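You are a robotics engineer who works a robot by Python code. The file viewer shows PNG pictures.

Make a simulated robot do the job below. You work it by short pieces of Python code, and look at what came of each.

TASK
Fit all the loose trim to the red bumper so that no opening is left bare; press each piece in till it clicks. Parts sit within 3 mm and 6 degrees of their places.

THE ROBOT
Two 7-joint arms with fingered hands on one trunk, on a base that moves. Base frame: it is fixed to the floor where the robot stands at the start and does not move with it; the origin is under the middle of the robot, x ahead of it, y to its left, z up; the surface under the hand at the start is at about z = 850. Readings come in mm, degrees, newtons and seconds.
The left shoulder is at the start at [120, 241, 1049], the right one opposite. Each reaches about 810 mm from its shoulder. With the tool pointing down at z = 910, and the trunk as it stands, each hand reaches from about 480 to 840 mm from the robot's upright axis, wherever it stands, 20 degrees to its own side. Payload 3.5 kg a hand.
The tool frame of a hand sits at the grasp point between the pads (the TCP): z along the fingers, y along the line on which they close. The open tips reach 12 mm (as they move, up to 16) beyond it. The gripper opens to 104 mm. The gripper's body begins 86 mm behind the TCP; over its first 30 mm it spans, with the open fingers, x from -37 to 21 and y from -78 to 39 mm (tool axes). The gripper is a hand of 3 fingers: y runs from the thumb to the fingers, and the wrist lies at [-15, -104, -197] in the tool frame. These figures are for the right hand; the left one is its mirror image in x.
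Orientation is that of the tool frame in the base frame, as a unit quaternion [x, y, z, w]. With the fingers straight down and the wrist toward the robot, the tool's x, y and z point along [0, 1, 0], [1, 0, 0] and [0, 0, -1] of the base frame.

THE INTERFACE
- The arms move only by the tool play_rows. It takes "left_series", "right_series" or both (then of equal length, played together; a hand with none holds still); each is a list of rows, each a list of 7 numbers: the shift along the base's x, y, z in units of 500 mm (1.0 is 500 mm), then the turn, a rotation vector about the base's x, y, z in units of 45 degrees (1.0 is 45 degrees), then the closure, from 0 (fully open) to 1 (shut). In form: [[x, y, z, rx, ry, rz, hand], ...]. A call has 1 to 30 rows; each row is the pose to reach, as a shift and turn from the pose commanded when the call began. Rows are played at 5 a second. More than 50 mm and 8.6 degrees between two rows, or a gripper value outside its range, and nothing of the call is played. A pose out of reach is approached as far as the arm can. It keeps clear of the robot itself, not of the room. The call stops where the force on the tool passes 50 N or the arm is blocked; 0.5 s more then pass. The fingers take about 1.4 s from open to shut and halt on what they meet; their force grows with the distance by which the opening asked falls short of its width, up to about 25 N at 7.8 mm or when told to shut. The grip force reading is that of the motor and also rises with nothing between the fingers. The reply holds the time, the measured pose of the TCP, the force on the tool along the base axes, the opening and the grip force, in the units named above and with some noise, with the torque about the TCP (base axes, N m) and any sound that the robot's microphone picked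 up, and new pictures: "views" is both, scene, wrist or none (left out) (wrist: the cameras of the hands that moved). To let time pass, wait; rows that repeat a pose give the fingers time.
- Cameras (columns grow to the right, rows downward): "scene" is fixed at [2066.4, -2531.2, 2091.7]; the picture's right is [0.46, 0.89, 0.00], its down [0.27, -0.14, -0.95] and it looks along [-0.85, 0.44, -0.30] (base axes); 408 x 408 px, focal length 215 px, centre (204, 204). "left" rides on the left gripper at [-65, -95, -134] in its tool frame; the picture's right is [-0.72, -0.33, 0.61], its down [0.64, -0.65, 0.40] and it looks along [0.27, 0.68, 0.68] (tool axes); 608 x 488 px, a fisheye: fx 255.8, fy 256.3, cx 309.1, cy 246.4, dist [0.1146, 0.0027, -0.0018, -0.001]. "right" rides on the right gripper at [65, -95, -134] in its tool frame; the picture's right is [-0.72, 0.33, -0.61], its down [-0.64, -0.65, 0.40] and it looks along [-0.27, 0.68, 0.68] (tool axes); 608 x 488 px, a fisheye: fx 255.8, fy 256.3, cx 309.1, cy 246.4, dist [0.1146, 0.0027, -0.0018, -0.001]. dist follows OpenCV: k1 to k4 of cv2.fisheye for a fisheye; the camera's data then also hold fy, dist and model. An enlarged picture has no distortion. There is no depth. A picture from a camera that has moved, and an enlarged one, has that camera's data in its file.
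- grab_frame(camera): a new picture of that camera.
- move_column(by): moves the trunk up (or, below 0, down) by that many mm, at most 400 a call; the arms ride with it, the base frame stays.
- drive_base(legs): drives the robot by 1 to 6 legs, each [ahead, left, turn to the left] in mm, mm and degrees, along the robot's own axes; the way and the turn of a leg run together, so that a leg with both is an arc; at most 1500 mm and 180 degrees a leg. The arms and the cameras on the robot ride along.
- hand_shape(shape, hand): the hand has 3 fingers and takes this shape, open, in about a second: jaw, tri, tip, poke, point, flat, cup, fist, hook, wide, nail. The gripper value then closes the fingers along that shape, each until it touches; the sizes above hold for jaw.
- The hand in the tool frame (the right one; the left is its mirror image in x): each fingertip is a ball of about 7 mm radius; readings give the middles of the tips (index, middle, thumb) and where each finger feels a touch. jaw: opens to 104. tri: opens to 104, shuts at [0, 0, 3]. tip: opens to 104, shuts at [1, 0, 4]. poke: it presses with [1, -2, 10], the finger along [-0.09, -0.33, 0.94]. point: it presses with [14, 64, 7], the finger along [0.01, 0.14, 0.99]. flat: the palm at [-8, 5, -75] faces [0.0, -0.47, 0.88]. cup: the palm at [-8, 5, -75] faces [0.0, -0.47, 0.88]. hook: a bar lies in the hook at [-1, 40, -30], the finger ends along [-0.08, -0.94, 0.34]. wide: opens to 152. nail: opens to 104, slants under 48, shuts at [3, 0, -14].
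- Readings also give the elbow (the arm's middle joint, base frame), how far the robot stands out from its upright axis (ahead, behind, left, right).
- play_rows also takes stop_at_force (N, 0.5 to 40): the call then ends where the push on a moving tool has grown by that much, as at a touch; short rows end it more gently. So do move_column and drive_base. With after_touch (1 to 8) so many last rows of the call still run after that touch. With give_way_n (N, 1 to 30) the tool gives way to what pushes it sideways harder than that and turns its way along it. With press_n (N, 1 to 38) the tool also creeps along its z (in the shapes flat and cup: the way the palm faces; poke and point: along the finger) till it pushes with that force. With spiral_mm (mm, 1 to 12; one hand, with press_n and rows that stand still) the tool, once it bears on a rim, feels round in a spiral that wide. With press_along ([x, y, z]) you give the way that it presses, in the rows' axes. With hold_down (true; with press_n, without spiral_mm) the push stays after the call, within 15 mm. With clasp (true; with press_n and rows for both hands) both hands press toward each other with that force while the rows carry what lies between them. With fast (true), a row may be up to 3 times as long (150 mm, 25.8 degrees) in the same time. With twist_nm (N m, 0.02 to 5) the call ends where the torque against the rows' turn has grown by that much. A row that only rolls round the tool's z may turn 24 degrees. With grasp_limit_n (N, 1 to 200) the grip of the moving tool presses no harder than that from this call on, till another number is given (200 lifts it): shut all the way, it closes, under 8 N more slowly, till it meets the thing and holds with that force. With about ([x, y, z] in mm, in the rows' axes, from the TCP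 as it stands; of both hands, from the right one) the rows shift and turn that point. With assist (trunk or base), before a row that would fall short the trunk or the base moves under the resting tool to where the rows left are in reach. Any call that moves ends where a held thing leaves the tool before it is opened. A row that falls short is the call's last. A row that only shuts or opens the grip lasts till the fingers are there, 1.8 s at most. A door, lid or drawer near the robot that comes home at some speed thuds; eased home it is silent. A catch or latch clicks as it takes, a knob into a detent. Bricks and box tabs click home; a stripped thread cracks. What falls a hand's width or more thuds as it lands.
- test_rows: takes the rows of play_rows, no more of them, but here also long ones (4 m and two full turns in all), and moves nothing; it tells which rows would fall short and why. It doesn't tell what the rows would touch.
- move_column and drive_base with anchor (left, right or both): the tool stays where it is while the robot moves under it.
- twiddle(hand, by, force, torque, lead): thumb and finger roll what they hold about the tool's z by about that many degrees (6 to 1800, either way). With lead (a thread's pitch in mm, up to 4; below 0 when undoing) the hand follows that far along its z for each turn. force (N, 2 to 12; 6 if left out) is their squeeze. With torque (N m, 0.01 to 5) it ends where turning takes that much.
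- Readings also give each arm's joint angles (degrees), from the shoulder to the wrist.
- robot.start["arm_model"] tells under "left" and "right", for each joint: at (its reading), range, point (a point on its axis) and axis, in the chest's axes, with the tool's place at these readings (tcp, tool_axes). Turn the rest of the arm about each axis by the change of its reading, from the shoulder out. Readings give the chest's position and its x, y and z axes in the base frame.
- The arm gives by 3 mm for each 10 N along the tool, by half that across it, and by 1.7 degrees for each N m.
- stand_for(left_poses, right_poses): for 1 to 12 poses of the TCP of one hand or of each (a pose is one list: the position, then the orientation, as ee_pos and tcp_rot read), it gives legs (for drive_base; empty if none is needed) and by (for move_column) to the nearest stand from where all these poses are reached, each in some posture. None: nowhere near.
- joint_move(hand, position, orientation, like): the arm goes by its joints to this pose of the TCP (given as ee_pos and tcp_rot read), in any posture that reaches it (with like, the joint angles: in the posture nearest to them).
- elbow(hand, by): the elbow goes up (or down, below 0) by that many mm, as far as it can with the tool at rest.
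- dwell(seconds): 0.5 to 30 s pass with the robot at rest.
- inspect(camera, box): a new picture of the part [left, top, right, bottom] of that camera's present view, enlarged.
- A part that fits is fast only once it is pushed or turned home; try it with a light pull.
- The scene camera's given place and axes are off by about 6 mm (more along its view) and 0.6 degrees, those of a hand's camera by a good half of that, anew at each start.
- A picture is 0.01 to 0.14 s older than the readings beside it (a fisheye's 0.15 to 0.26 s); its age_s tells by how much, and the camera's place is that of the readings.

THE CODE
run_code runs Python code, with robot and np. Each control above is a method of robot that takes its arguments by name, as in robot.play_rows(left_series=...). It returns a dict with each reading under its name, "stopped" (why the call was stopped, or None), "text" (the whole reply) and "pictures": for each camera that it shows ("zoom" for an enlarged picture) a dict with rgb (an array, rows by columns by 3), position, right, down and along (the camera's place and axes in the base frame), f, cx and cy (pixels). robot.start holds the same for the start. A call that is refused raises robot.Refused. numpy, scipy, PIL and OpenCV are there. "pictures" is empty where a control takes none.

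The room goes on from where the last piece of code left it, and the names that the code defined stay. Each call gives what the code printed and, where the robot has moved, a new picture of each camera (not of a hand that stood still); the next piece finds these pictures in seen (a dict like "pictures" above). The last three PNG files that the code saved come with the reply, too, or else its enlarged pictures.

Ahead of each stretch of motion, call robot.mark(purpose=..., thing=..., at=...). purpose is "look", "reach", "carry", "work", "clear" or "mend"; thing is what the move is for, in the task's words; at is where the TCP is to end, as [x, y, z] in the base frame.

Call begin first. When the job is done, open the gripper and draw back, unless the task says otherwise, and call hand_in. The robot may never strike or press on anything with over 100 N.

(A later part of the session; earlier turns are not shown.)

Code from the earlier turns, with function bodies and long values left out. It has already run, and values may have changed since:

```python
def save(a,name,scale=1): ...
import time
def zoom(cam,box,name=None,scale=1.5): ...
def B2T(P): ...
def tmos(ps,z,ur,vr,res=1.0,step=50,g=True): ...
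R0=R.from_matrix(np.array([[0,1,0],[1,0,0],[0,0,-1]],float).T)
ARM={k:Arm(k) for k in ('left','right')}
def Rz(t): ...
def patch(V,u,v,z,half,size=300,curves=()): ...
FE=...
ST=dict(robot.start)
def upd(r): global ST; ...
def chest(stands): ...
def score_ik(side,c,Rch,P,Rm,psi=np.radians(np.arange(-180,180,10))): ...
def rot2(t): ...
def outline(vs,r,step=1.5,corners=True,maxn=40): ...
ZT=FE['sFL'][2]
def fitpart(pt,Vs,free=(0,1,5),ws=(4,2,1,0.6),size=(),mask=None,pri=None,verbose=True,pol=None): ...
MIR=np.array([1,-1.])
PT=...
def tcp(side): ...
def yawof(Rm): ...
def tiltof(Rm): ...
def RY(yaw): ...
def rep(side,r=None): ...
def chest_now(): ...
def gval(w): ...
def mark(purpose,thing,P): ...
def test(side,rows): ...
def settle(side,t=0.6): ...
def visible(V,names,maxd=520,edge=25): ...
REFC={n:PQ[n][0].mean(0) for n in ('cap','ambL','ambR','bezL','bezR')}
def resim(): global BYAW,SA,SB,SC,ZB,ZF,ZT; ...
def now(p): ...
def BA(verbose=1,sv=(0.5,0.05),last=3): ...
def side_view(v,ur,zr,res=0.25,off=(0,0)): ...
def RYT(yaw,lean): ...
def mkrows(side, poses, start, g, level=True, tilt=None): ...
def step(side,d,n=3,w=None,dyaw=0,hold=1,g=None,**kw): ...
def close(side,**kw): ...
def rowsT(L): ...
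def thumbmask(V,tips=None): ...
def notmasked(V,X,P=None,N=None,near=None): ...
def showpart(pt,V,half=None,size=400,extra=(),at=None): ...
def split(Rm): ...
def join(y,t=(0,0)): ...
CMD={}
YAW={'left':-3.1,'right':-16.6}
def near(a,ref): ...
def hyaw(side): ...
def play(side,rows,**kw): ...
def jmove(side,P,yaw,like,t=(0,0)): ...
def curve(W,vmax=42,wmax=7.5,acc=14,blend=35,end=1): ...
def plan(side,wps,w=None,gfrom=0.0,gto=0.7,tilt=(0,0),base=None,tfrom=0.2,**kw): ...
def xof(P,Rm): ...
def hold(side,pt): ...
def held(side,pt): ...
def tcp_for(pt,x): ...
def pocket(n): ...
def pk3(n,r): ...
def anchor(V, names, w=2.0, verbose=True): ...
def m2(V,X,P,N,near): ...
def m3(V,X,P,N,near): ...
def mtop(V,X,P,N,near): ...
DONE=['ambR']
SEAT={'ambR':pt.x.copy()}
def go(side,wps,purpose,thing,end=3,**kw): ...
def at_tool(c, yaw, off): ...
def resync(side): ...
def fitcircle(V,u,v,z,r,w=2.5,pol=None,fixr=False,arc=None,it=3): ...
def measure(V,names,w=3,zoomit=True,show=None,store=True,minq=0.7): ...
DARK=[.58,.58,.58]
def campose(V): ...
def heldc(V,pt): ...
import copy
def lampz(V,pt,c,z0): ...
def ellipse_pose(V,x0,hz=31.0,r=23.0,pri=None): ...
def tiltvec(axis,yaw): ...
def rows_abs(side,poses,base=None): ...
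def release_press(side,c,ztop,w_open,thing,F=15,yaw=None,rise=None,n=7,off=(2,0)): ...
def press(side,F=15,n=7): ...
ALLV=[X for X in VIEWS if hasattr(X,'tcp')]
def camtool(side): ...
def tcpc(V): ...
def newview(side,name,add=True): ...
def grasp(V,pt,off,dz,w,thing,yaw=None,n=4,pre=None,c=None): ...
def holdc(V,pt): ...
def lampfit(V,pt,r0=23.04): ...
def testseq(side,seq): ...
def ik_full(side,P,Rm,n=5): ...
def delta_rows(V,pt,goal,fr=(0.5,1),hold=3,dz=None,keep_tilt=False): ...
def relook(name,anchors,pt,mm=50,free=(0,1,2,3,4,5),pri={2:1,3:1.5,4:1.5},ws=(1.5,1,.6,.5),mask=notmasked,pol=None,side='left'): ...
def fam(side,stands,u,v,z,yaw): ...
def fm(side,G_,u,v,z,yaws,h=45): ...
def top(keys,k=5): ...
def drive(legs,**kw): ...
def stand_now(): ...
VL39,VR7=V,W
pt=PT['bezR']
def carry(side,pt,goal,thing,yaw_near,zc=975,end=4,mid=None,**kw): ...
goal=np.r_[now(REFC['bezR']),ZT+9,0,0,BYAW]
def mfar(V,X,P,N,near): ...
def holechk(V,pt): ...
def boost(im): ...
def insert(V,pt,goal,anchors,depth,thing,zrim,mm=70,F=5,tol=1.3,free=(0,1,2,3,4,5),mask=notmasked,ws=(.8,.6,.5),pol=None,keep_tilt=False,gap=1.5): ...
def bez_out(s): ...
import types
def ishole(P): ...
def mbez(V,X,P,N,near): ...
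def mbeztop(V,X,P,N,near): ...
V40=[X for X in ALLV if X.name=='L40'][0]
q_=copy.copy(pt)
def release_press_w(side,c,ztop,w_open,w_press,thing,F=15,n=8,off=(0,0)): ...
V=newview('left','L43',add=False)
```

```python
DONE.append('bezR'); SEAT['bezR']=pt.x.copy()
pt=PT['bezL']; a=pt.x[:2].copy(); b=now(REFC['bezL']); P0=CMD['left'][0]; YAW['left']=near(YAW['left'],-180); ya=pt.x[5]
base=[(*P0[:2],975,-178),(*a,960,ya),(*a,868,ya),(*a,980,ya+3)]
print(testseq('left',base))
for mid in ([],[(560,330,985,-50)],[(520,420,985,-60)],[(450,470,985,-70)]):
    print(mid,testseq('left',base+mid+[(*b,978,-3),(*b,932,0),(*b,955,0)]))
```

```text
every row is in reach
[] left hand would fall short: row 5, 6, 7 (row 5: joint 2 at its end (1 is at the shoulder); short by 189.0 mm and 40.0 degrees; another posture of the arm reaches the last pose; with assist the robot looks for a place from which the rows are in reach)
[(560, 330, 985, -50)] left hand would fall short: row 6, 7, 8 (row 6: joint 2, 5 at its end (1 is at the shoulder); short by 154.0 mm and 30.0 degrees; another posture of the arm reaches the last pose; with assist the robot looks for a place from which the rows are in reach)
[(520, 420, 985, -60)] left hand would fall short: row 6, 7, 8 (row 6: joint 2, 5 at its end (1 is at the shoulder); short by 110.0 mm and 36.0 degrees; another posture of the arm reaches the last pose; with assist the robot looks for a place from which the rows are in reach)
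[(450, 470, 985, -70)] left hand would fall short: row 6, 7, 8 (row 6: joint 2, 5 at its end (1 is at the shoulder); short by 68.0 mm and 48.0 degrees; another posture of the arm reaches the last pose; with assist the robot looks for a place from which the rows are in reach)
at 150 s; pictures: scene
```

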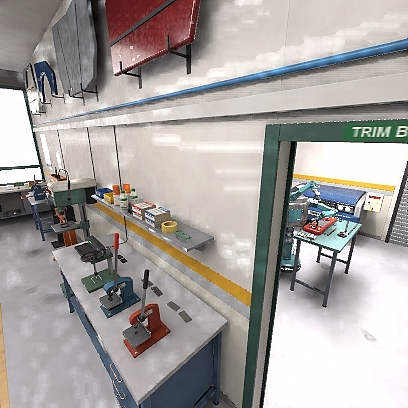

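```python
def fam(side,stands,u,v,z,yaw):
    c,Rch=chest(stands); m,q=score_ik(side,c,Rch,np.array([u,v,z],float),Rz(np.radians(yaw))@R0.as_matrix(),np.radians(np.arange(-180,180,12)))
    good=((q[...,1]<90)&(q[...,2]<70)&(q[...,0]<125))|((q[...,1]>=90)&(q[...,1]<115)&(q[...,2]<-40)&(q[...,0]>0))
    m=np.where(good,m,-99); i=m.argmax(1); return m.max(1),q[np.arange(len(i)),i]
G3=np.array([[ub,vb,h,c] for ub in (-140,-110,-80,-55,-30) for vb in (200,250,300,340,380,420,460) for h in (-35,-28,-21,-14,-7,0,10) for c in (0,50,100,150)],float)
t=time.time()
F_=lambda s,u,v,z,y: fm(s,G3,u,v,z,y)
mn=np.minimum; mx=np.maximum
p_l=[F_('left',u,197,935,[0]) for u in (329,353,377,402,426)]; p5r=F_('right',426,197,935,[0])
TK={'bezL':F_('left',354,467,932,[0]),
 'cap':np.max([mn(F_('left',641,177,868,[-28]),F_('left',378,381,932,[0])),mn(F_('left',641,177,868,[-118]),F_('left',378,381,932,[-90])),mn(F_('right',641,177,868,[62]),F_('right',378,381,932,[90])),mn(F_('right',641,177,868,[-28]),F_('right',378,381,932,[0]))],0),
 'A':mx(mn(F_('right',543,105,868,[-2]),p5r),mn(F_('left',543,105,868,[-2]),p_l[4])),'B':mn(F_('left',716,293,868,[0]),p_l[0]),'C':mn(F_('left',713,570,868,[0]),p_l[1]),
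 'D':mn(F_('left',393,630,868,[-90]),p_l[2]),'E':mn(F_('left',393,725,868,[-90]),p_l[3]),'strip':mn(F_('left',630,474,868,[9.5]),F_('left',281,197,935,[0]))}
hs=F_('right',302,-283,880,[-30,0,30,-60]); hc=F_('right',442,-300,898,[-30,0,30,-60])
TK['senL']=mn(hs,mn(F_('right',432,405,935,[30,60,90]),F_('right',324,363,935,[60,90]))); TK['senR']=mn(hs,mn(F_('right',326,31,935,[0,30,60]),F_('right',434,-11,935,[0,30])))
TK['clip']=mn(hc,np.min([F_('right',280,397,945,[60,90]),F_('right',281,264,945,[30,60,90]),F_('right',281,130,945,[0,30,60]),F_('right',282,-3,945,[-30,0,30])],0))
print(time.time()-t); nm=list(TK); A=np.array([TK[n] for n in nm]); res=[]
for i in np.where(TK['bezL']>8)[0]:
    s=mx(A[:,i:i+1],A); ic=nm.index('clip'); s[ic]=np.where(A[nm.index('strip'),i]>8,s[ic],A[ic]); s=s.min(0)-0.01*np.abs(G3-G3[i])@np.array([1,1,4,1])*.5; j=s.argmax(); res.append((s[j],i,j))
res.sort(reverse=True)
for s,i,j in res[:6]:
    print(round(s,1)); 
    for k in (i,j): print('   ',G3[k],' '.join('%s:%d'%(n,TK[n][k]) for n in nm))
```

```text
4.290717601776123
7.7
    [-30. 340.  10. 150.] bezL:9 cap:19 A:4 B:-69 C:-32 D:0 E:0 strip:-3 senL:14 senR:9 clip:-10
    [-30. 340. -21. 150.] bezL:-18 cap:-4 A:35 B:8 C:23 D:25 E:28 strip:8 senL:11 senR:33 clip:14
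7.5
    [-55. 380.   0. 150.] bezL:9 cap:14 A:17 B:-68 C:-22 D:3 E:3 strip:0 senL:26 senR:25 clip:4
    [-30. 340. -21. 150.] bezL:-18 cap:-4 A:35 B:8 C:23 D:25 E:28 strip:8 senL:11 senR:33 clip:14
7.5
    [-55. 340.  10. 150.] bezL:14 cap:22 A:9 B:-83 C:-46 D:0 E:0 strip:-4 senL:19 senR:13 clip:-5
    [-30. 340. -21. 150.] bezL:-18 cap:-4 A:35 B:8 C:23 D:25 E:28 strip:8 senL:11 senR:33 clip:14
7.5
    [-30. 420.   0. 150.] bezL:9 cap:15 A:11 B:-67 C:-10 D:-5 E:-5 strip:-9 senL:17 senR:26 clip:4
    [-30. 340. -21. 150.] bezL:-18 cap:-4 A:35 B:8 C:23 D:25 E:28 strip:8 senL:11 senR:33 clip:14
7.5
    [-30. 380.  10. 150.] bezL:13 cap:15 A:2 B:-79 C:-33 D:-8 E:-8 strip:-10 senL:10 senR:15 clip:-7
    [-30. 340. -21. 150.] bezL:-18 cap:-4 A:35 B:8 C:23 D:25 E:28 strip:8 senL:11 senR:33 clip:14
7.4
    [-80. 340.  10. 150.] bezL:20 cap:20 A:15 B:-96 C:-61 D:0 E:-2 strip:-19 senL:25 senR:18 clip:0
    [-30. 340. -21. 150.] bezL:-18 cap:-4 A:35 B:8 C:23 D:25 E:28 strip:8 senL:11 senR:33 clip:14
at 150 s; pictures: none, as the robot has not moved
```

```python
def fullmap(X,z): return tmos([X.c(X.full)],z,(-900,1100),(-300,2300),4.0,200)
L34=[X for X in ALLV if X.name=='L34'][0]; L28=[X for X in ALLV if X.name=='L28'][0]; L42=[X for X in ALLV if X.name=='L42'][0]
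save(np.vstack([np.hstack([fullmap(L34,0),fullmap(VL39,0)]),np.hstack([fullmap(L28,0),fullmap(L42,0)])]),'a.png')
save(zoom('scene',[280,170,400,290])['rgb'],'b.png',2.5); print(ST['stands out'])
```

```text
[585.0, 240.0, 528.0, 303.0]
at 150 s; pictures: a.png, b.png
```

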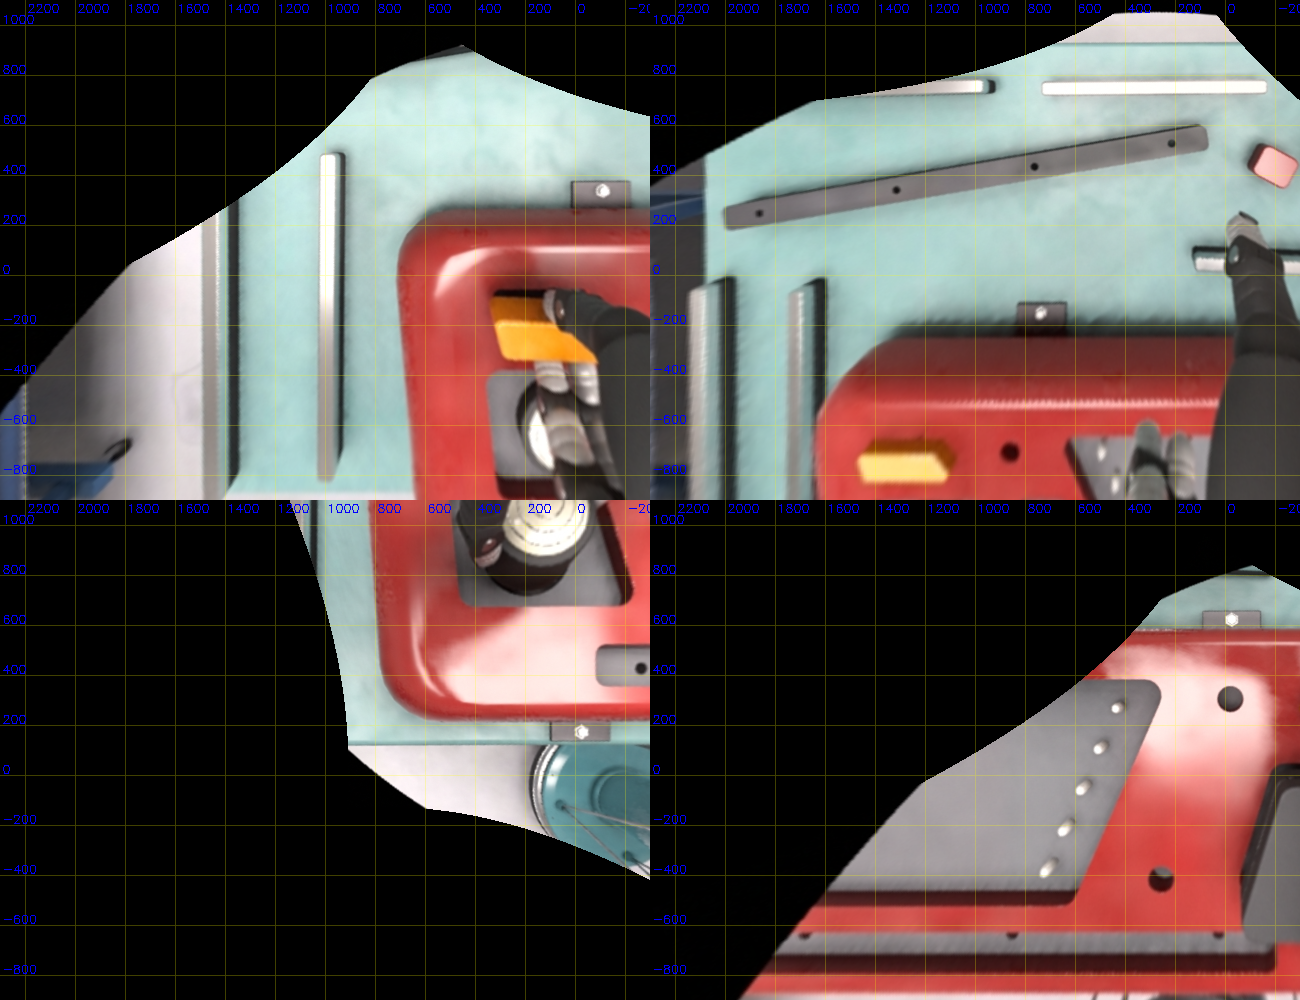

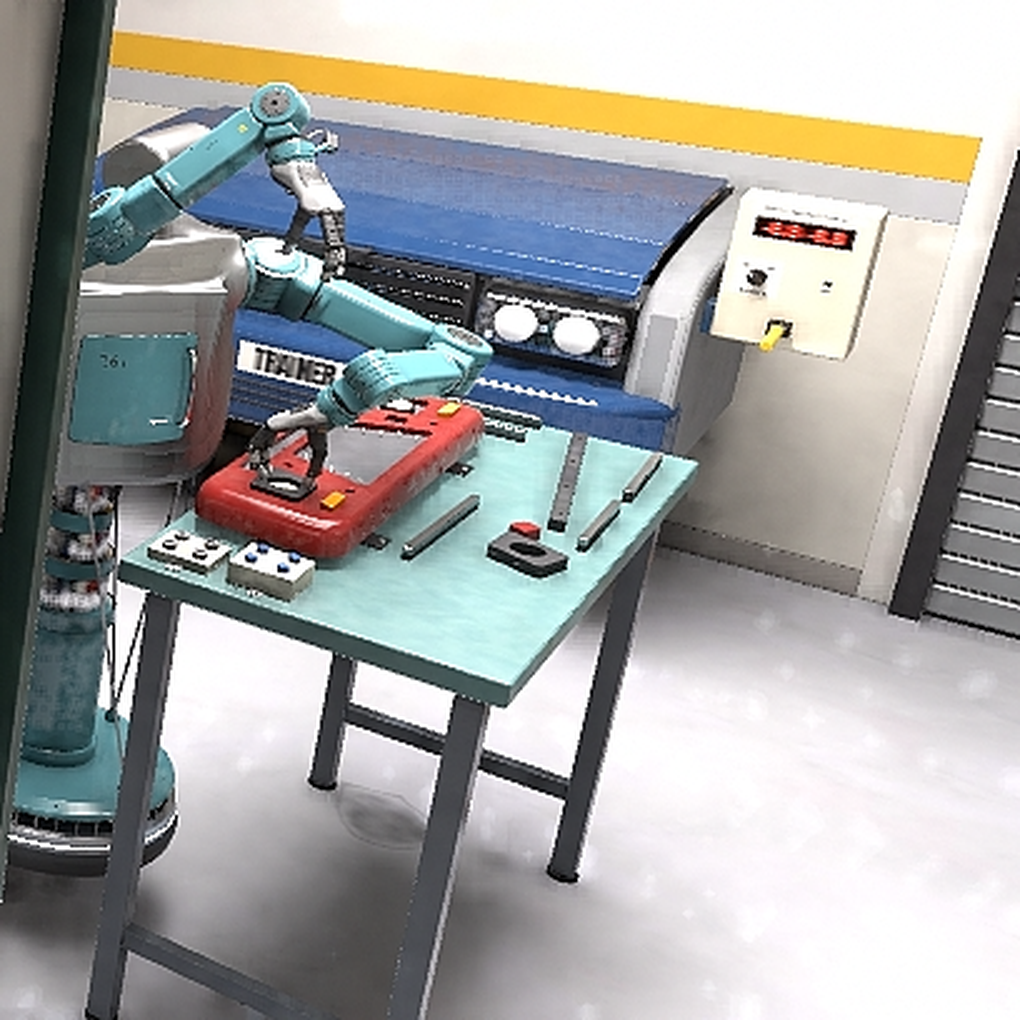

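```python
go('left',[(*P0[:2],978,-178),(*a,962,ya-2),(*a,901,ya)],'reach','fog lamp bezel',w=96,gfrom=0.15,gto=0.7,end=4)
V=newview('left','L44'); V.zoom((*a,862),75); print(visible(V,FE)); anchor(V,[n for n in ['hB1','sFR','st3','se0','se1'] if n in visible(V,FE,maxd=600)])
fitpart(pt,[V],ws=(3,1.5,.6),mask=lambda V,X,P,N,near:notmasked(V,X)&~(ishole(P)&near),pol=DARK); print(tcpc(V)[0]); save(showpart(pt,V,size=600),'a.png')
```

```text
t 153.5 left tcp [667.52  81.91 901.2 ] yaw -112.22 tilt [0.18 0.18] F [0.55 0.46 0.3 ] M [-0.03  0.03  0.  ] w 96.2 gf 0.0 q [ 61.  70. -58.  62. 118. -80. -89.]
    left_mean force: [0.08, -0.13, -0.22] | left joints allow a turn about the tool's z of: [90.0, -60.0]
    err [0.75 1.45 0.2 ]
['sFR', 'lR', 'hB1', 'hB2', 'lens1', 'lens2']
anchor ['hB1', 'sFR'] dv [-0.6   0.25 -0.56  0.   -0.02 -0.04] max res 0.4
bezL [ 666.92   80.56  850.23    0.      0.   -112.39] h 22.09 grow 0.00 0.00 inl 174/339 med 0.06
[668.03  82.05 900.58]
at 154 s; pictures: scene, left, a.png
```

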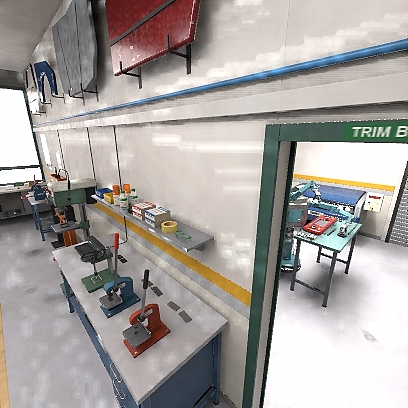

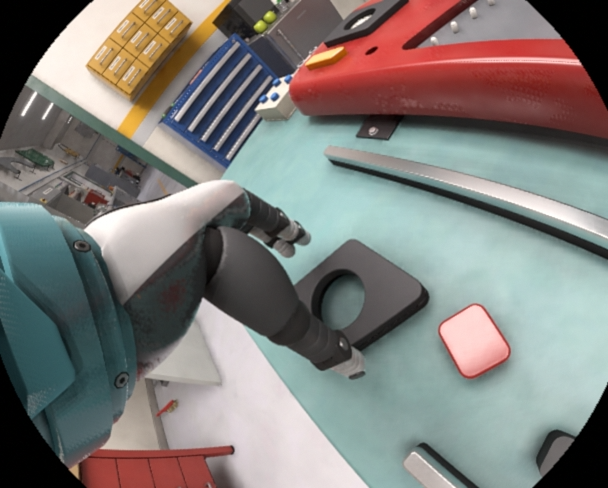

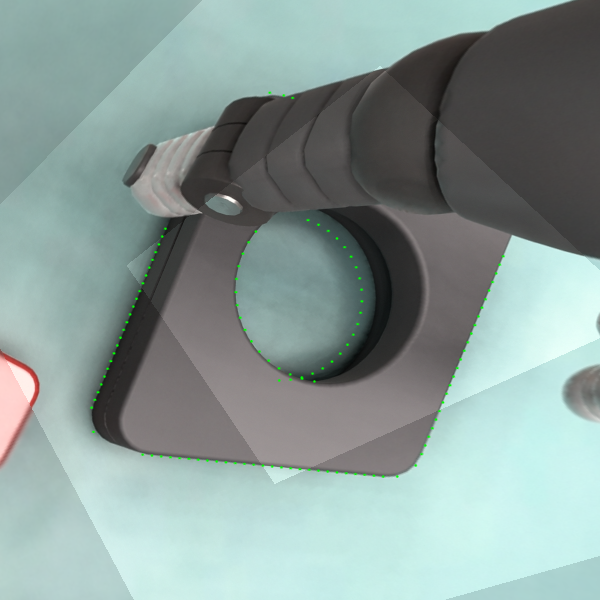

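```python
pt.vs0=(PT['bezR'].vs0*MIR)[[1,0,3,2]]; pt.h0=PT['bezR'].h0; resim()
def mbz(V,X,P,N,near): return notmasked(V,X)&~(ishole(P)&near)
fitpart(pt,[V],ws=(1,.6),mask=mbz,pol=DARK)
grasp(V,pt,(0,0),-3.8,69.8,'fog lamp bezel',yaw=pt.x[5])
V=newview('left','L45',add=False); V.zoom((*pt.x[:2],862),70)
fitpart(pt,[V],ws=(3,2,1,.6),mask=mbz,pol=DARK); fitpart(pt,[V],free=(0,1,2,3,4,5),ws=(1,.6),mask=mbz,pol=DARK); save(showpart(pt,V,size=600),'a.png'); holdc(V,pt)
P0=CMD['left'][0]
for tgt in [(470,400,995,-45),(450,430,995,-50),(480,350,995,-40),(500,300,995,-40)]: print(tgt,testseq('left',[(*P0[:2],990,-110),tgt]))
```

```text
scale 0.9928 ZT 922.06 ZB 850.23 yaw 0.22
bezL [ 666.9    80.72  850.23    0.      0.   -112.4 ] h 22.36 grow 0.00 0.00 inl 162/337 med 0.06
   move [ -1.13  -1.33 -31.79]
t 157.0 left tcp [664.41  80.23 868.6 ] yaw -112.22 tilt [0.08 0.22] F [ 0.32  0.01 -0.8 ] M [-0.01  0.01 -0.01] w 78.4 gf 25.0 q [ 58.  68. -58.  59. 118. -78. -92.]
    left_mean force: [0.2, 0.07, -0.01] | left_touch: [[-5.4, 38.4, 4.1], [11.4, 39.3, 3.9], [-0.6, -38.6, 4.0]] | left joints allow a turn about the tool's z of: [50.0, -50.0]
    err [-1.23  1.1  -0.61]
   tips [[-5.6, 43.1, 5.3], [10.7, 44.0, 3.9], [0.2, -43.8, 3.3]]
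bezL [ 665.32   82.02  850.23    0.      0.   -112.82] h 22.36 grow 0.00 0.00 inl 98/337 med 0.08
bezL [ 665.11   81.48  848.84    0.02    0.   -112.86] h 22.36 grow 0.00 0.00 inl 159/337 med 0.03
in hand [ 0.32 -0.24 18.84] yaw -0.65
(470, 400, 995, -45) every row is in reach
(450, 430, 995, -50) every row is in reach
(480, 350, 995, -40) every row is in reach
(500, 300, 995, -40) every row is in reach
at 157 s; pictures: scene, left, a.png
```

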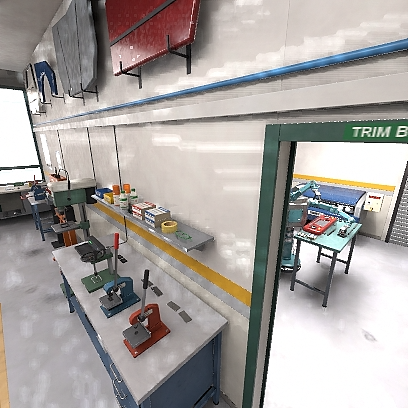

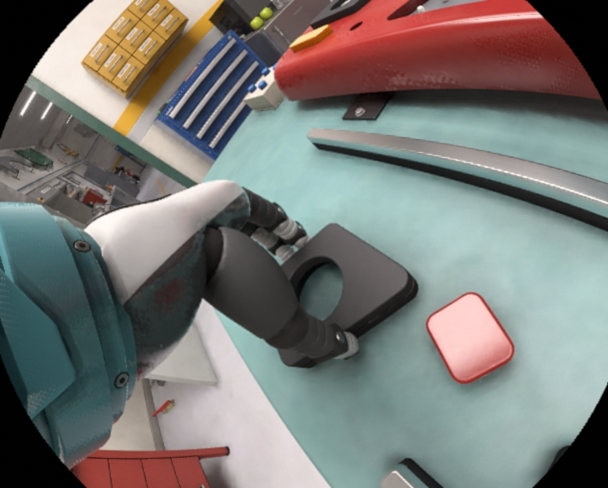

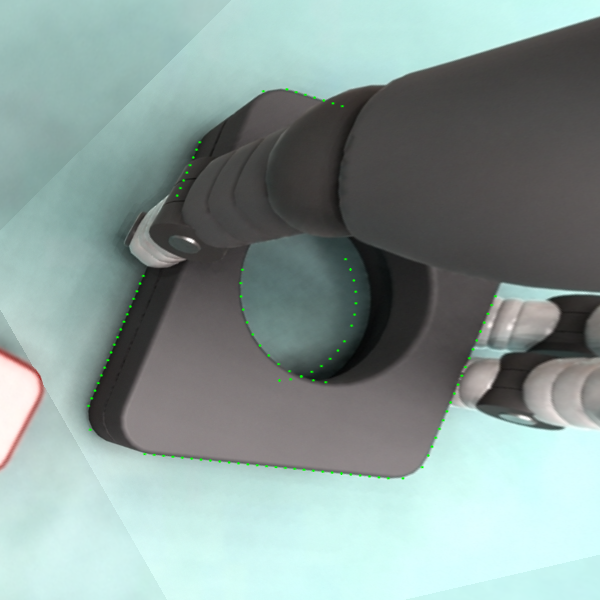

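```python
go('left',[(*P0[:2],992,-110),(480,380,995,-45)],'carry','fog lamp bezel',end=0)
def leg_to(u,v,h):
    s=stand_now(); d=rot2(-s[2])@(np.array([u,v])-s[:2]); th=np.radians(h-s[2])
    Vm=np.eye(2) if abs(th)<1e-3 else np.array([[np.sin(th),-(1-np.cos(th))],[1-np.cos(th),np.sin(th)]])/th
    x=np.linalg.solve(Vm,d); return [float(x[0]),float(x[1]),float(h-s[2])]
G4=np.array([[ub,vb,h,150] for ub in (-120,-100,-80) for vb in (320,340,360,380) for h in (0,4,8)],float)
for g_,a1,a2,a3,a4,a5,a6,a7 in zip(G4,fm('left',G4,354,467,932,[0]),fm('right',G4,641,177,868,[62]),fm('right',G4,641,177,868,[-28,-10]),fm('right',G4,378,381,932,[90]),fm('right',G4,302,-300,880,[-30,0,30,-60]),fm('right',G4,326,31,935,[0,30,60]),fm('right',G4,543,105,868,[0])): print(g_,np.round([a1,a2,a3,a4,a5,a6,a7]))
```

```text
t 160.5 left tcp [480.03 383.02 995.5 ] yaw -45.01 tilt [-0.06  0.22] F [ 0.23 -0.28 -0.7 ] M [-0.04 -0.01 -0.02] w 78.0 gf 25.4 q [ 70. 146. -96. 108. 147. -45. -73.]
    left_touch: [[-6.4, 38.9, 5.1], [11.0, 38.4, 4.7], [-0.3, -38.7, 4.0]] | left joints allow a turn about the tool's z of: [150.0, 0.0]
    err [0.03 3.02 0.5 ]
[-120.  320.    0.  150.] [ 18. -58. -22.  36.  48.  32.  39.]
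[-120.  320.    4.  150.] [ 22. -48. -12.  42.  45.  28.  43.]
[-120.  320.    8.  150.] [ 26. -39.  -2.  49.  42.  26.  41.]
[-120.  340.    0.  150.] [ 19. -58. -20.  39.  48.  34.  39.]
[-120.  340.    4.  150.] [ 23. -49. -10.  46.  47.  31.  43.]
[-120.  340.    8.  150.] [ 27. -39.  -1.  49.  42.  28.  41.]
[-120.  360.    0.  150.] [ 21. -59. -19.  42.  49.  36.  39.]
[-120.  360.    4.  150.] [ 25. -49.  -9.  49.  47.  33.  42.]
[-120.  360.    8.  150.] [ 29. -40.   1.  48.  42.  31.  41.]
[-120.  380.    0.  150.] [ 23. -60. -18.  46.  47.  39.  38.]
[-120.  380.    4.  150.] [ 27. -50.  -8.  49.  48.  36.  41.]
[-120.  380.    8.  150.] [ 31. -41.   2.  47.  43.  33.  42.]
[-100.  320.    0.  150.] [ 13. -46. -11.  38.  47.  27.  44.]
[-100.  320.    4.  150.] [ 17. -37.  -1.  44.  41.  24.  43.]
[-100.  320.    8.  150.] [ 21. -27.   9.  50.  38.  21.  41.]
[-100.  340.    0.  150.] [ 15. -47.  -9.  41.  46.  29.  44.]
[-100.  340.    4.  150.] [ 19. -37.   1.  47.  44.  26.  42.]
[-100.  340.    8.  150.] [ 23. -28.  11.  47.  39.  24.  41.]
[-100.  360.    0.  150.] [ 16. -47.  -7.  44.  47.  32.  43.]
[-100.  360.    4.  150.] [ 20. -38.   3.  50.  45.  29.  41.]
[-100.  360.    8.  150.] [ 24. -28.  12.  45.  39.  26.  41.]
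[-100.  380.    0.  150.] [ 18. -48.  -6.  48.  48.  34.  43.]
[-100.  380.    4.  150.] [ 22. -39.   4.  48.  45.  32.  41.]
[-100.  380.    8.  150.] [ 26. -30.  13.  43.  40.  29.  42.]
[-80. 320.   0. 150.] [  9. -35.   1.  39.  44.  23.  44.]
[-80. 320.   4. 150.] [ 13. -25.  11.  45.  38.  20.  42.]
[-80. 320.   8. 150.] [ 17. -15.  21.  44.  35.  17.  40.]
[-80. 340.   0. 150.] [ 10. -35.   3.  43.  43.  25.  43.]
[-80. 340.   4. 150.] [ 14. -25.  13.  47.  41.  22.  41.]
[-80. 340.   8. 150.] [ 18. -16.  23.  42.  35.  20.  41.]
[-80. 360.   0. 150.] [ 12. -35.   4.  46.  47.  27.  43.]
[-80. 360.   4. 150.] [ 16. -26.  14.  45.  42.  25.  40.]
[-80. 360.   8. 150.] [ 20. -17.  24.  40.  36.  22.  41.]
[-80. 380.   0. 150.] [ 14. -36.   5.  48.  47.  30.  42.]
[-80. 380.   4. 150.] [ 18. -27.  15.  43.  42.  28.  41.]
[-80. 380.   8. 150.] [ 22. -18.  25.  38.  37.  25.  42.]
at 160 s; pictures: scene, left
```

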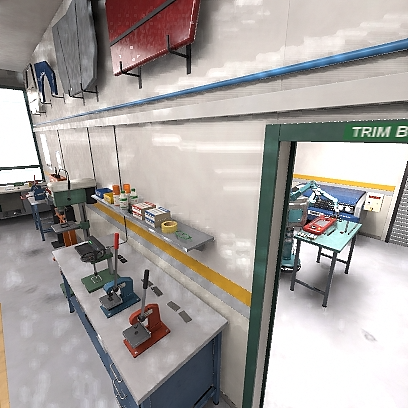

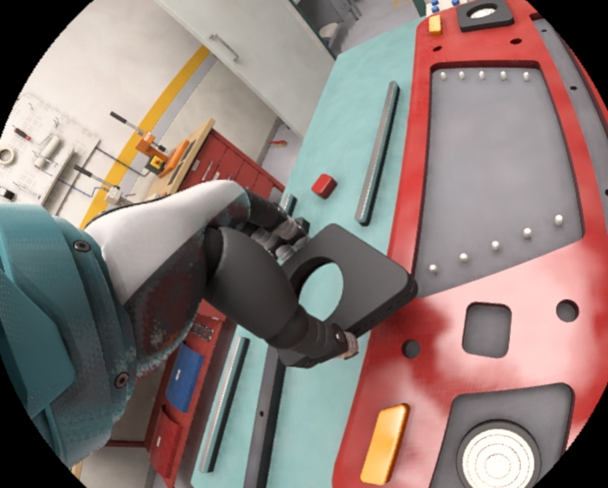

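```python
leg=leg_to(-80,365,8); print(leg,B2T(np.array(ST['left_elbow'])))
mark('carry','fog lamp bezel',(480,380,995)); drive([leg],anchor='left'); print(stand_now(),B2T(np.array(ST['left_elbow'])))
```

```text
[-186.3307134463868, 338.1057230277406, 48.2] [ 165.58  424.17 1306.4 ]
[-20.3, 95.8, -10.7] None
t 163.2 left tcp [479.85 379.95 995.9 ] yaw -44.75 tilt [-0.03  0.11] F [-0.1 -0.7 -0.9] M [-0.    0.02  0.04] w 78.0 gf 24.9 q [ 41. 132. -67. 130. 140. -19. -47.]
    left_touch: [[-6.5, 39.7, 4.9], [11.5, 39.3, 3.5], [-0.1, -39.1, 3.5]] | cut short: leg 1
t 163.2 right tcp [ 474.55 -106.51 1356.2 ] yaw -27.31 tilt [0.06 0.15] F [ 0.82 -0.76  0.3 ] M [0.   0.01 0.02] w 103.6 gf 0.1 q [ 126.  -11.  -47.   48.   52. -115.   48.]
[  7.91  97.61 -27.3  150.31] [ 203.44  541.03 1360.8 ]
at 163 s; pictures: scene, right, left
```

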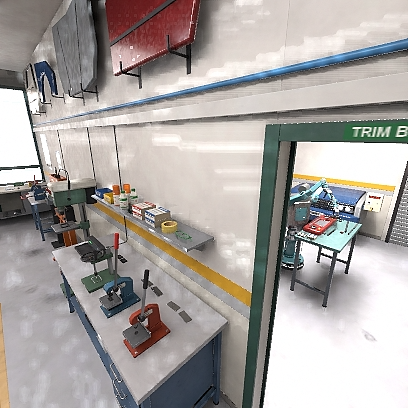

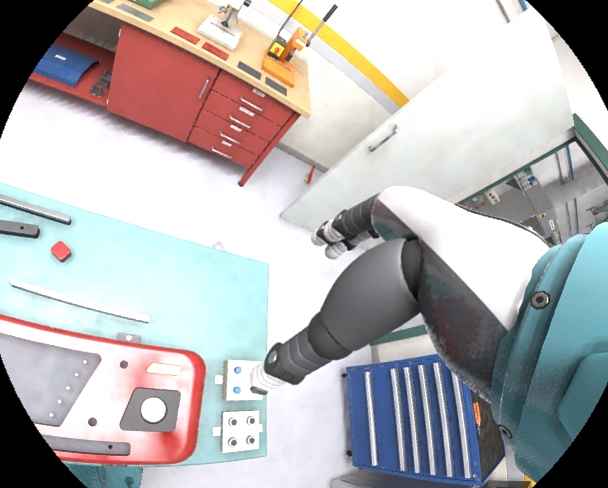

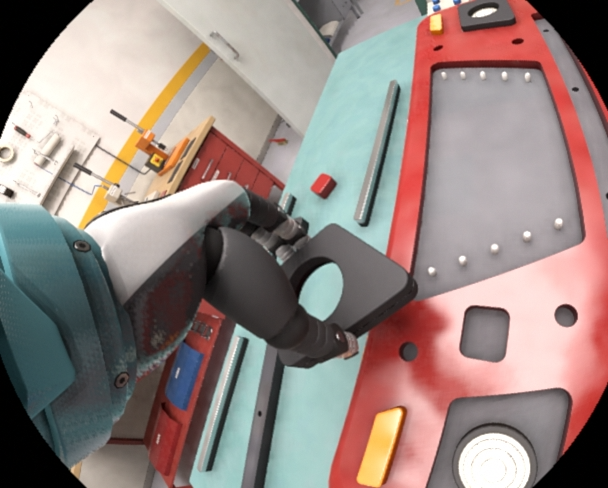

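```python
leg=leg_to(-80,365,8); print(leg)
r=drive([leg],anchor='left'); print(stand_now(),B2T(np.array(ST['left_elbow']))); print([l for l in r['text'].split('\n') if 'short' in l or 'stop' in l])
```

```text
[-133.59685075351211, 252.8526810765037, 35.3]
[-62.2, 190.3, 2.0] None
t 166.1 left tcp [480.86 379.85 995.9 ] yaw -44.85 tilt [-0.11 -0.03] F [-0.12 -0.07 -0.3 ] M [ 0.   -0.02  0.01] w 78.0 gf 25.1 q [-14. 142.  -9. 130. 139.   1. -20.]
    left_touch: [[-7.6, 38.4, 5.1], [11.2, 38.7, 4.8], [0.0, -39.0, 3.8]] | cut short: leg 1
t 166.1 right tcp [ 498.13  103.5  1357.3 ] yaw -14.66 tilt [0.2  0.11] F [-0.21 -0.35  0.5 ] M [-0.03  0.02  0.03] w 103.6 gf 0.1 q [ 126.  -11.  -47.   48.   52. -115.   48.]
[ -5.24 200.14 -14.6  150.2 ] [ 275.66  569.06 1409.7 ]
['cut short: leg 1']
at 166 s; pictures: scene, right
```

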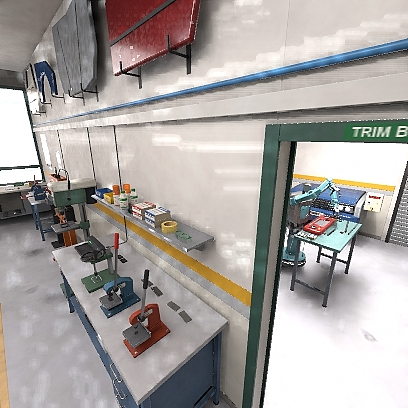

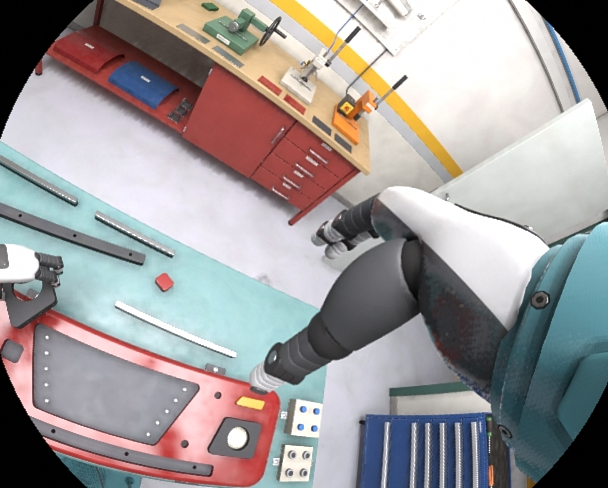

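```python
leg=leg_to(-80,365,8); print(leg); mark('carry','fog lamp bezel',(300,718,996))
r=drive([leg]); print(stand_now(),B2T(np.array(ST['left_elbow'])))
b=now(REFC['bezL']); print(testseq('left',[(*b,985,0),(*b,932,0),(*b,955,0)]))
for P,y in [(tcp('left')[0],YAW['left']),((*b,985),0),((*b,932),0)]:
    m,q,E=ik_full('left',P,RY(y),15); print(P)
    for a_,b_,e_ in zip(m,q,E):
        if a_>3: print('  ',round(a_),b_.round(),e_.round())
```

```text
[-84.67280170624305, 161.32843016291667, 22.6]
[-179.6, 330.0, 23.9] None
t 168.1 left tcp [304.82 715.54 994.9 ] yaw -23.09 tilt [ 0.05 -0.1 ] F [-0.3  -0.64  0.1 ] M [0.04 0.03 0.02] w 76.0 gf 19.8 q [-14. 142.  -9. 130. 139.   1. -20.]
    left_touch: [[-6.0, 37.6, 3.8], [11.0, 39.0, 3.9], [0.0, -38.7, 3.7]]
t 168.1 right tcp [ 424.52  464.58 1357.7 ] yaw 7.23 tilt [0.09 0.07] F [-0.26  0.18 -0.5 ] M [0.03 0.   0.  ] w 103.6 gf 0.0 q [ 126.  -11.  -47.   48.   52. -115.   48.]
[-77.84 367.56   7.3  151.22] [  45.48  820.08 1412.8 ]
left hand would fall short: row 1, 2, 3 (row 1: joint 2, 5 at its end (1 is at the shoulder); short by 228.0 mm and 21.0 degrees; another posture of the arm reaches the last pose; with assist the robot looks for a place from which the rows are in reach)
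[304.82 715.54 994.9 ]
   5 [ 141.  -18.  138.  130.  -74.  -66. -137.] [ 194.  571. 1387.]
   5 [  26.   32.   12.  130.   55. -110.   -5.] [ 46. 792. 970.]
   14 [ 24.  44.   6. 130.  63. -98.   2.] [  18.  839. 1005.]
   14 [ 23.  58.  -1. 130.  68. -85.   8.] [  -3.  878. 1053.]
   14 [ 26.  71. -11. 130.  73. -72.  13.] [ -17.  905. 1111.]
   14 [ 52.  83. -44. 130.  76. -58.  17.] [ -23.  918. 1174.]
   14 [-29. 100.  31. 130.  79. -45.  21.] [ -19.  916. 1239.]
   14 [-14. 112.   8. 130.  82. -31.  25.] [  -7.  901. 1301.]
   14 [-12. 125.  -1. 130.  82. -17.  30.] [  12.  872. 1356.]
   9 [-13. 138.  -7. 130.  67.  -3.  51.] [  38.  831. 1400.]
   5 [141. -18. 138. 130. 106.  66.  43.] [ 194.  571. 1387.]
   5 [  26.   71.  -11.  130. -107.   72. -167.] [ -17.  905. 1111.]
   9 [  52.   83.  -44.  130. -104.   58. -163.] [ -23.  918. 1174.]
   13 [ -29.  100.   31.  130. -101.   45. -159.] [ -19.  916. 1239.]
   14 [ -14.  112.    8.  130.  -98.   31. -155.] [  -7.  901. 1301.]
   14 [ -12.  125.   -1.  130.  -98.   17. -150.] [  12.  872. 1356.]
   9 [ -13.  138.   -7.  130. -113.    3. -129.] [  38.  831. 1400.]
(np.float64(354.0203580037458), np.float64(467.1299140211057), 985)
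   8 [  69.   22.  -66.  125.   35. -107.   72.] [ 207.  737. 1076.]
   17 [ 83.  26. -79. 125.  44. -98.  83.] [ 219.  756. 1135.]
   19 [ 97.  27. -94. 125.  50. -88.  93.] [ 226.  761. 1198.]
   19 [ 111.   24. -107.  125.   56.  -77.  101.] [ 225.  750. 1260.]
   19 [ 124.   19. -120.  125.   59.  -66.  109.] [ 217.  725. 1318.]
   16 [ 134.   12. -131.  125.   61.  -54.  116.] [ 203.  687. 1367.]
   7 [ 143.    3. -140.  125.   61.  -42.  125.] [ 184.  640. 1404.]
   8 [  69.   22.  -66.  125. -145.  107. -108.] [ 207.  737. 1076.]
   17 [  83.   26.  -79.  125. -136.   98.  -97.] [ 219.  756. 1135.]
   19 [  97.   27.  -94.  125. -130.   88.  -87.] [ 226.  761. 1198.]
   19 [ 111.   24. -107.  125. -124.   77.  -79.] [ 225.  750. 1260.]
   19 [ 124.   19. -120.  125. -121.   66.  -71.] [ 217.  725. 1318.]
   16 [ 134.   12. -131.  125. -119.   54.  -64.] [ 203.  687. 1367.]
   7 [ 143.    3. -140.  125. -119.   42.  -55.] [ 184.  640. 1404.]
(np.float64(354.0203580037458), np.float64(467.1299140211057), 932)
   7 [  25.   -9.  -31.  123.  -14. -108.   17.] [ 77. 569. 927.]
   5 [  32.    1.  -39.  123.   -3. -110.   31.] [105. 624. 936.]
   6 [  41.   11.  -48.  123.    8. -109.   46.] [134. 674. 961.]
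   9 [  51.   18.  -58.  123.   18. -106.   60.] [ 163.  715. 1000.]
   14 [  63.   24.  -71.  123.   28. -101.   72.] [ 188.  743. 1049.]
   21 [ 77.  27. -85. 123.  36. -94.  84.] [ 209.  758. 1107.]
   21 [ 91.  26. -99. 123.  42. -85.  95.] [ 225.  758. 1167.]
   21 [ 105.   23. -113.  123.   47.  -76.  104.] [ 233.  744. 1228.]
   21 [ 117.   17. -125.  123.   50.  -65.  114.] [ 234.  715. 1284.]
   12 [ 127.    8. -135.  123.   51.  -55.  124.] [ 227.  675. 1331.]
   4 [ 135.   -1. -143.  123.   50.  -44.  135.] [ 213.  625. 1367.]
   12 [  63.   24.  -71.  123. -152.  101. -108.] [ 188.  743. 1049.]
   20 [  77.   27.  -85.  123. -144.   94.  -96.] [ 209.  758. 1107.]
   21 [  91.   26.  -99.  123. -138.   85.  -85.] [ 225.  758. 1167.]
   21 [ 105.   23. -113.  123. -133.   76.  -76.] [ 233.  744. 1228.]
   21 [ 117.   17. -125.  123. -130.   65.  -66.] [ 234.  715. 1284.]
   12 [ 127.    8. -135.  123. -129.   55.  -56.] [ 227.  675. 1331.]
   4 [ 135.   -1. -143.  123. -130.   44.  -45.] [ 213.  625. 1367.]
at 168 s; pictures: scene, right, left
```

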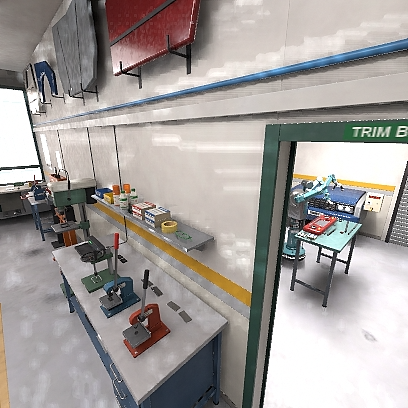

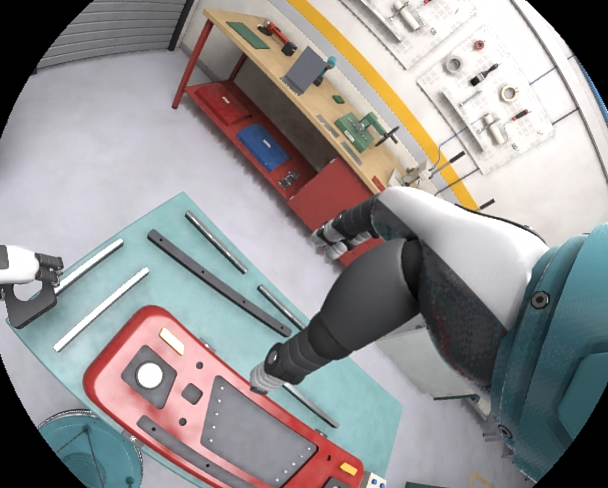

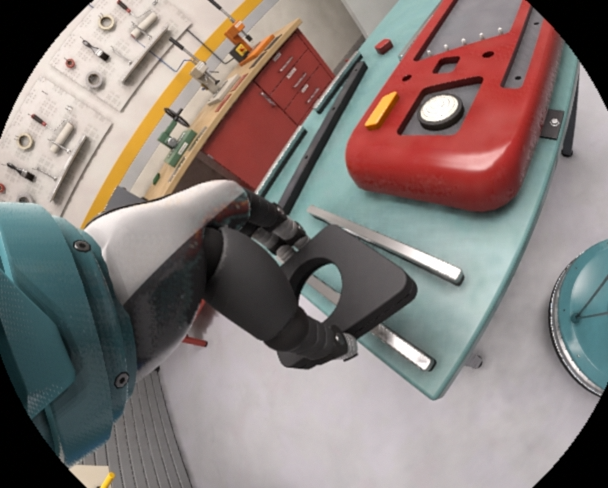

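```python
def fkw(side,q):
    c,Rc=chest_now(); t,Rm,P,A_=ARM[side].fk(np.radians(q),True); return c[0]+Rc[0]@t,Rc[0]@Rm,c[0]+Rc[0]@P[3]
def simj(side,q1,n=10):
    q0=np.array(ST[side+'_joint angles'])
    for k in np.linspace(0,1,n+1):
        t,Rm,E=fkw(side,q0+(np.array(q1)-q0)*k); print('  ',t.round(),'tilt %.0f'%np.degrees(np.arccos(-Rm[2,2])),'elbow',E.round())
m,q,E=ik_full('left',(*b,1005),RY(0),3)
for like in ([90,27,-86,125,47,-94,87],[80,25,-76,125,42,-100,80]):
    i=np.argmin(np.abs(q-like).sum(1)); print(q[i],m[i]); simj('left',q[i])
```

```text
[ 90.52  26.33 -83.03 124.87  49.9  -95.83  86.59] 19.12916413752488
   [305. 716. 996.] tilt 0 elbow [  46.  818. 1411.]
   [ 281.  737. 1001.] tilt 9 elbow [  -8.  857. 1383.]
   [259. 739. 992.] tilt 18 elbow [ -48.  887. 1337.]
   [246. 723. 976.] tilt 26 elbow [ -67.  908. 1281.]
   [242. 692. 958.] tilt 33 elbow [ -62.  918. 1221.]
   [248. 653. 944.] tilt 37 elbow [ -35.  918. 1168.]
   [260. 610. 936.] tilt 37 elbow [  10.  906. 1129.]
   [278. 569. 937.] tilt 34 elbow [  67.  884. 1109.]
   [301. 531. 948.] tilt 26 elbow [ 127.  851. 1111.]
   [327. 498. 970.] tilt 15 elbow [ 182.  809. 1133.]
   [ 354.  467. 1005.] tilt 0 elbow [ 225.  759. 1171.]
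[  82.15   24.85  -74.73  124.87   45.38 -101.92   80.98] 13.079895283021983
   [305. 716. 996.] tilt 0 elbow [  46.  818. 1411.]
   [279. 735. 998.] tilt 8 elbow [  -6.  858. 1382.]
   [256. 736. 988.] tilt 17 elbow [ -44.  888. 1336.]
   [240. 722. 970.] tilt 24 elbow [ -62.  909. 1279.]
   [236. 695. 950.] tilt 30 elbow [ -59.  918. 1219.]
   [241. 660. 934.] tilt 34 elbow [ -35.  917. 1164.]
   [255. 621. 925.] tilt 34 elbow [   7.  904. 1121.]
   [276. 581. 926.] tilt 31 elbow [  61.  881. 1095.]
   [302. 542. 938.] tilt 24 elbow [ 120.  847. 1089.]
   [330. 505. 965.] tilt 13 elbow [ 176.  803. 1103.]
   [ 354.  467. 1005.] tilt 0 elbow [ 221.  752. 1134.]
at 168 s; pictures: none, as the robot has not moved
```

```python
mark('carry','fog lamp bezel',(305,716,995))
r=upd(robot.elbow(hand='left',by=-280)); rep('left',r); print(B2T(np.array(ST['left_elbow'])))
print(testseq('left',[(*b,985,0),(*b,932,0),(*b,955,0)]))
```

```text
t 168.7 left tcp [304.82 716.58 995.9 ] yaw -23.09 tilt [-0.1  -0.05] F [-0.05 -0.51 -0.1 ] M [-0.01  0.01 -0.02] w 76.1 gf 19.4 q [-14. 142.  -9. 130. 139.   1. -20.]
    left_touch: [[-5.7, 37.8, 3.3], [10.7, 38.9, 3.8], [-0.1, -39.0, 4.1]] | left hand out of reach, approached as far as the arm can: row 1
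[  46.24  818.08 1408.5 ]
left hand would fall short: row 1, 2, 3 (row 1: joint 2, 5 at its end (1 is at the shoulder); short by 228.0 mm and 21.0 degrees; another posture of the arm reaches the last pose; with assist the robot looks for a place from which the rows are in reach)
at 169 s; pictures: scene
```

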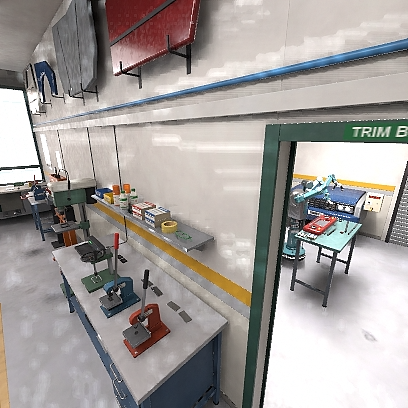

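```python
def jcost(side,q1):
    q0=np.array(ST[side+'_joint angles']); zs=[];ts=[];L=0;pr=None
    for k in np.linspace(0,1,11):
        t,Rm,E=fkw(side,q0+(q1-q0)*k); zs.append(t[2]); ts.append(np.degrees(np.arccos(np.clip(-Rm[2,2],-1,1)))); L+=0 if pr is None else np.linalg.norm(t-pr); pr=t
    return min(zs),max(ts),L
out=[]
for P,y in [((330,650,1010),-15),((340,600,1020),-10),((345,550,1030),-5),((354,467,1040),0),((354,467,1070),0),((380,600,1030),-20),((400,550,1030),-20)]:
    m,q,E=ik_full('left',P,RY(y),10)
    for a_,b_,e_ in zip(m,q,E):
        if a_>8 and b_[1]<85 and b_[2]<20 and b_[5]<0: out.append((P,y,b_.round(),*np.round(jcost('left',b_)),round(a_)))
out.sort(key=lambda o:-(o[3]-1.2*o[4]-0.1*o[5]))
for o in out[:14]: print(o)
```

```text
((330, 650, 1010), -15, array([ 59.,  63., -44., 133.,  61., -80.,  38.]), np.float64(979.0), np.float64(14.0), np.float64(195.0), 11)
((330, 650, 1010), -15, array([ 48.,  56., -30., 133.,  59., -88.,  34.]), np.float64(976.0), np.float64(13.0), np.float64(186.0), 11)
((330, 650, 1010), -15, array([  38.,   40.,  -13.,  133.,   51., -103.,   23.]), np.float64(973.0), np.float64(11.0), np.float64(182.0), 11)
((330, 650, 1010), -15, array([ 42.,  48., -21., 133.,  55., -96.,  28.]), np.float64(974.0), np.float64(12.0), np.float64(184.0), 11)
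((330, 650, 1010), -15, array([ 76.,  68., -65., 133.,  64., -71.,  43.]), np.float64(981.0), np.float64(16.0), np.float64(216.0), 11)
((380, 600, 1030), -20, array([ 63.,  44., -41., 122.,  58., -90.,  31.]), np.float64(976.0), np.float64(14.0), np.float64(248.0), 22)
((380, 600, 1030), -20, array([ 56.,  37., -32., 122.,  53., -98.,  26.]), np.float64(973.0), np.float64(12.0), np.float64(242.0), 17)
((330, 650, 1010), -15, array([101.,  70., -92., 133.,  65., -63.,  47.]), np.float64(983.0), np.float64(20.0), np.float64(250.0), 11)
((380, 600, 1030), -20, array([ 72.,  50., -53., 122.,  62., -82.,  36.]), np.float64(980.0), np.float64(17.0), np.float64(257.0), 22)
((380, 600, 1030), -20, array([  51.,   30.,  -24.,  122.,   48., -105.,   20.]), np.float64(969.0), np.float64(10.0), np.float64(239.0), 10)
((380, 600, 1030), -20, array([ 84.,  54., -68., 122.,  65., -74.,  40.]), np.float64(984.0), np.float64(20.0), np.float64(271.0), 22)
((380, 600, 1030), -20, array([ 98.,  56., -85., 122.,  68., -66.,  44.]), np.float64(989.0), np.float64(24.0), np.float64(289.0), 22)
((380, 600, 1030), -20, array([ 113.,   55., -103.,  122.,   71.,  -58.,   47.]), np.float64(993.0), np.float64(29.0), np.float64(308.0), 22)
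((330, 650, 1010), -15, array([ 125.,   68., -119.,  133.,   66.,  -54.,   52.]), np.float64(986.0), np.float64(27.0), np.float64(287.0), 11)
at 169 s; pictures: none, as the robot has not moved
```

```python
mark('carry','fog lamp bezel',(380,600,1030)); jmove('left',(380,600,1030),-20,[63,44,-41,122,58,-90,31])
goal=np.r_[b,ZT+9,0,0,BYAW]; Pg,Rg=tcp_for(pt,goal); yg,tg=split(Rg); print(Pg,yg,tg)
go('left',[(Pg[0],Pg[1],990,yg),(*Pg,yg)],'carry','fog lamp bezel',tilt=tg,end=4)
V=newview('left','L46',add=False); print(visible(V,FE,edge=5)); anchor(V,[n for n in ['sFL','sNL','st0','st1','st2','st3'] if n in visible(V,FE,edge=5)],w=3); print(heldc(V,pt),goal); V.zoom((*goal[:2],935),75)
fitpart(pt,[V],free=(0,1,2,3,4,5),ws=(3,2,1,.6),mask=mbeztop,pri={2:2,3:3,4:3}); save(boost(showpart(pt,V,size=800,extra=[pk3('bezL',8.5)])),'a.png')
```

```text
t 173.1 left tcp [ 380.47  600.01 1029.8 ] yaw -20.16 tilt [-0.2 -0.1] F [-0.18 -0.26 -0.8 ] M [-0.    0.03 -0.02] w 74.4 gf 15.1 q [ 62.  44. -41. 122.  58. -90.  31.]
    left_touch: [[-6.2, 38.1, 3.7], [11.3, 38.8, 3.7], [-0.5, -39.5, 2.3]]
[354.28 466.91 949.9 ] 0.8690569408772421 [-0.3   0.03]
t 175.4 left tcp [354.95 467.48 950.4 ] yaw 0.65 tilt [-0.02 -0.16] F [ 0.38 -0.11 -0.5 ] M [-0.02 -0.    0.01] w 74.4 gf 14.9 q [  62.   22.  -66.  123.   27. -105.   69.]
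    left_mean force: [-0.15, -0.09, -0.97] | left_touch: [[-6.5, 38.0, 4.0], [11.0, 38.7, 3.2], [-1.0, -39.7, 3.1]] | left joints allow a turn about the tool's z of: [240.0, -90.0]
    err [0.67 0.57 0.5 ]
['sFL', 'sNL', 'c0', 'lL', 'st3', 'st0', 'st1', 'st2']
anchor ['sFL', 'sNL', 'st2', 'st3'] dv [-1.17 -0.27  0.48  0.01 -0.02 -0.01] max res 0.2
[356.65 469.   931.11   0.28  -0.06   0.11] [354.02 467.13 931.06   0.     0.     0.22]
bezL [357.33 470.   931.51   0.39  -2.07   0.82] h 22.36 grow 0.00 0.00 inl 98/337 med 0.03
at 175 s; pictures: scene, left, a.png
```

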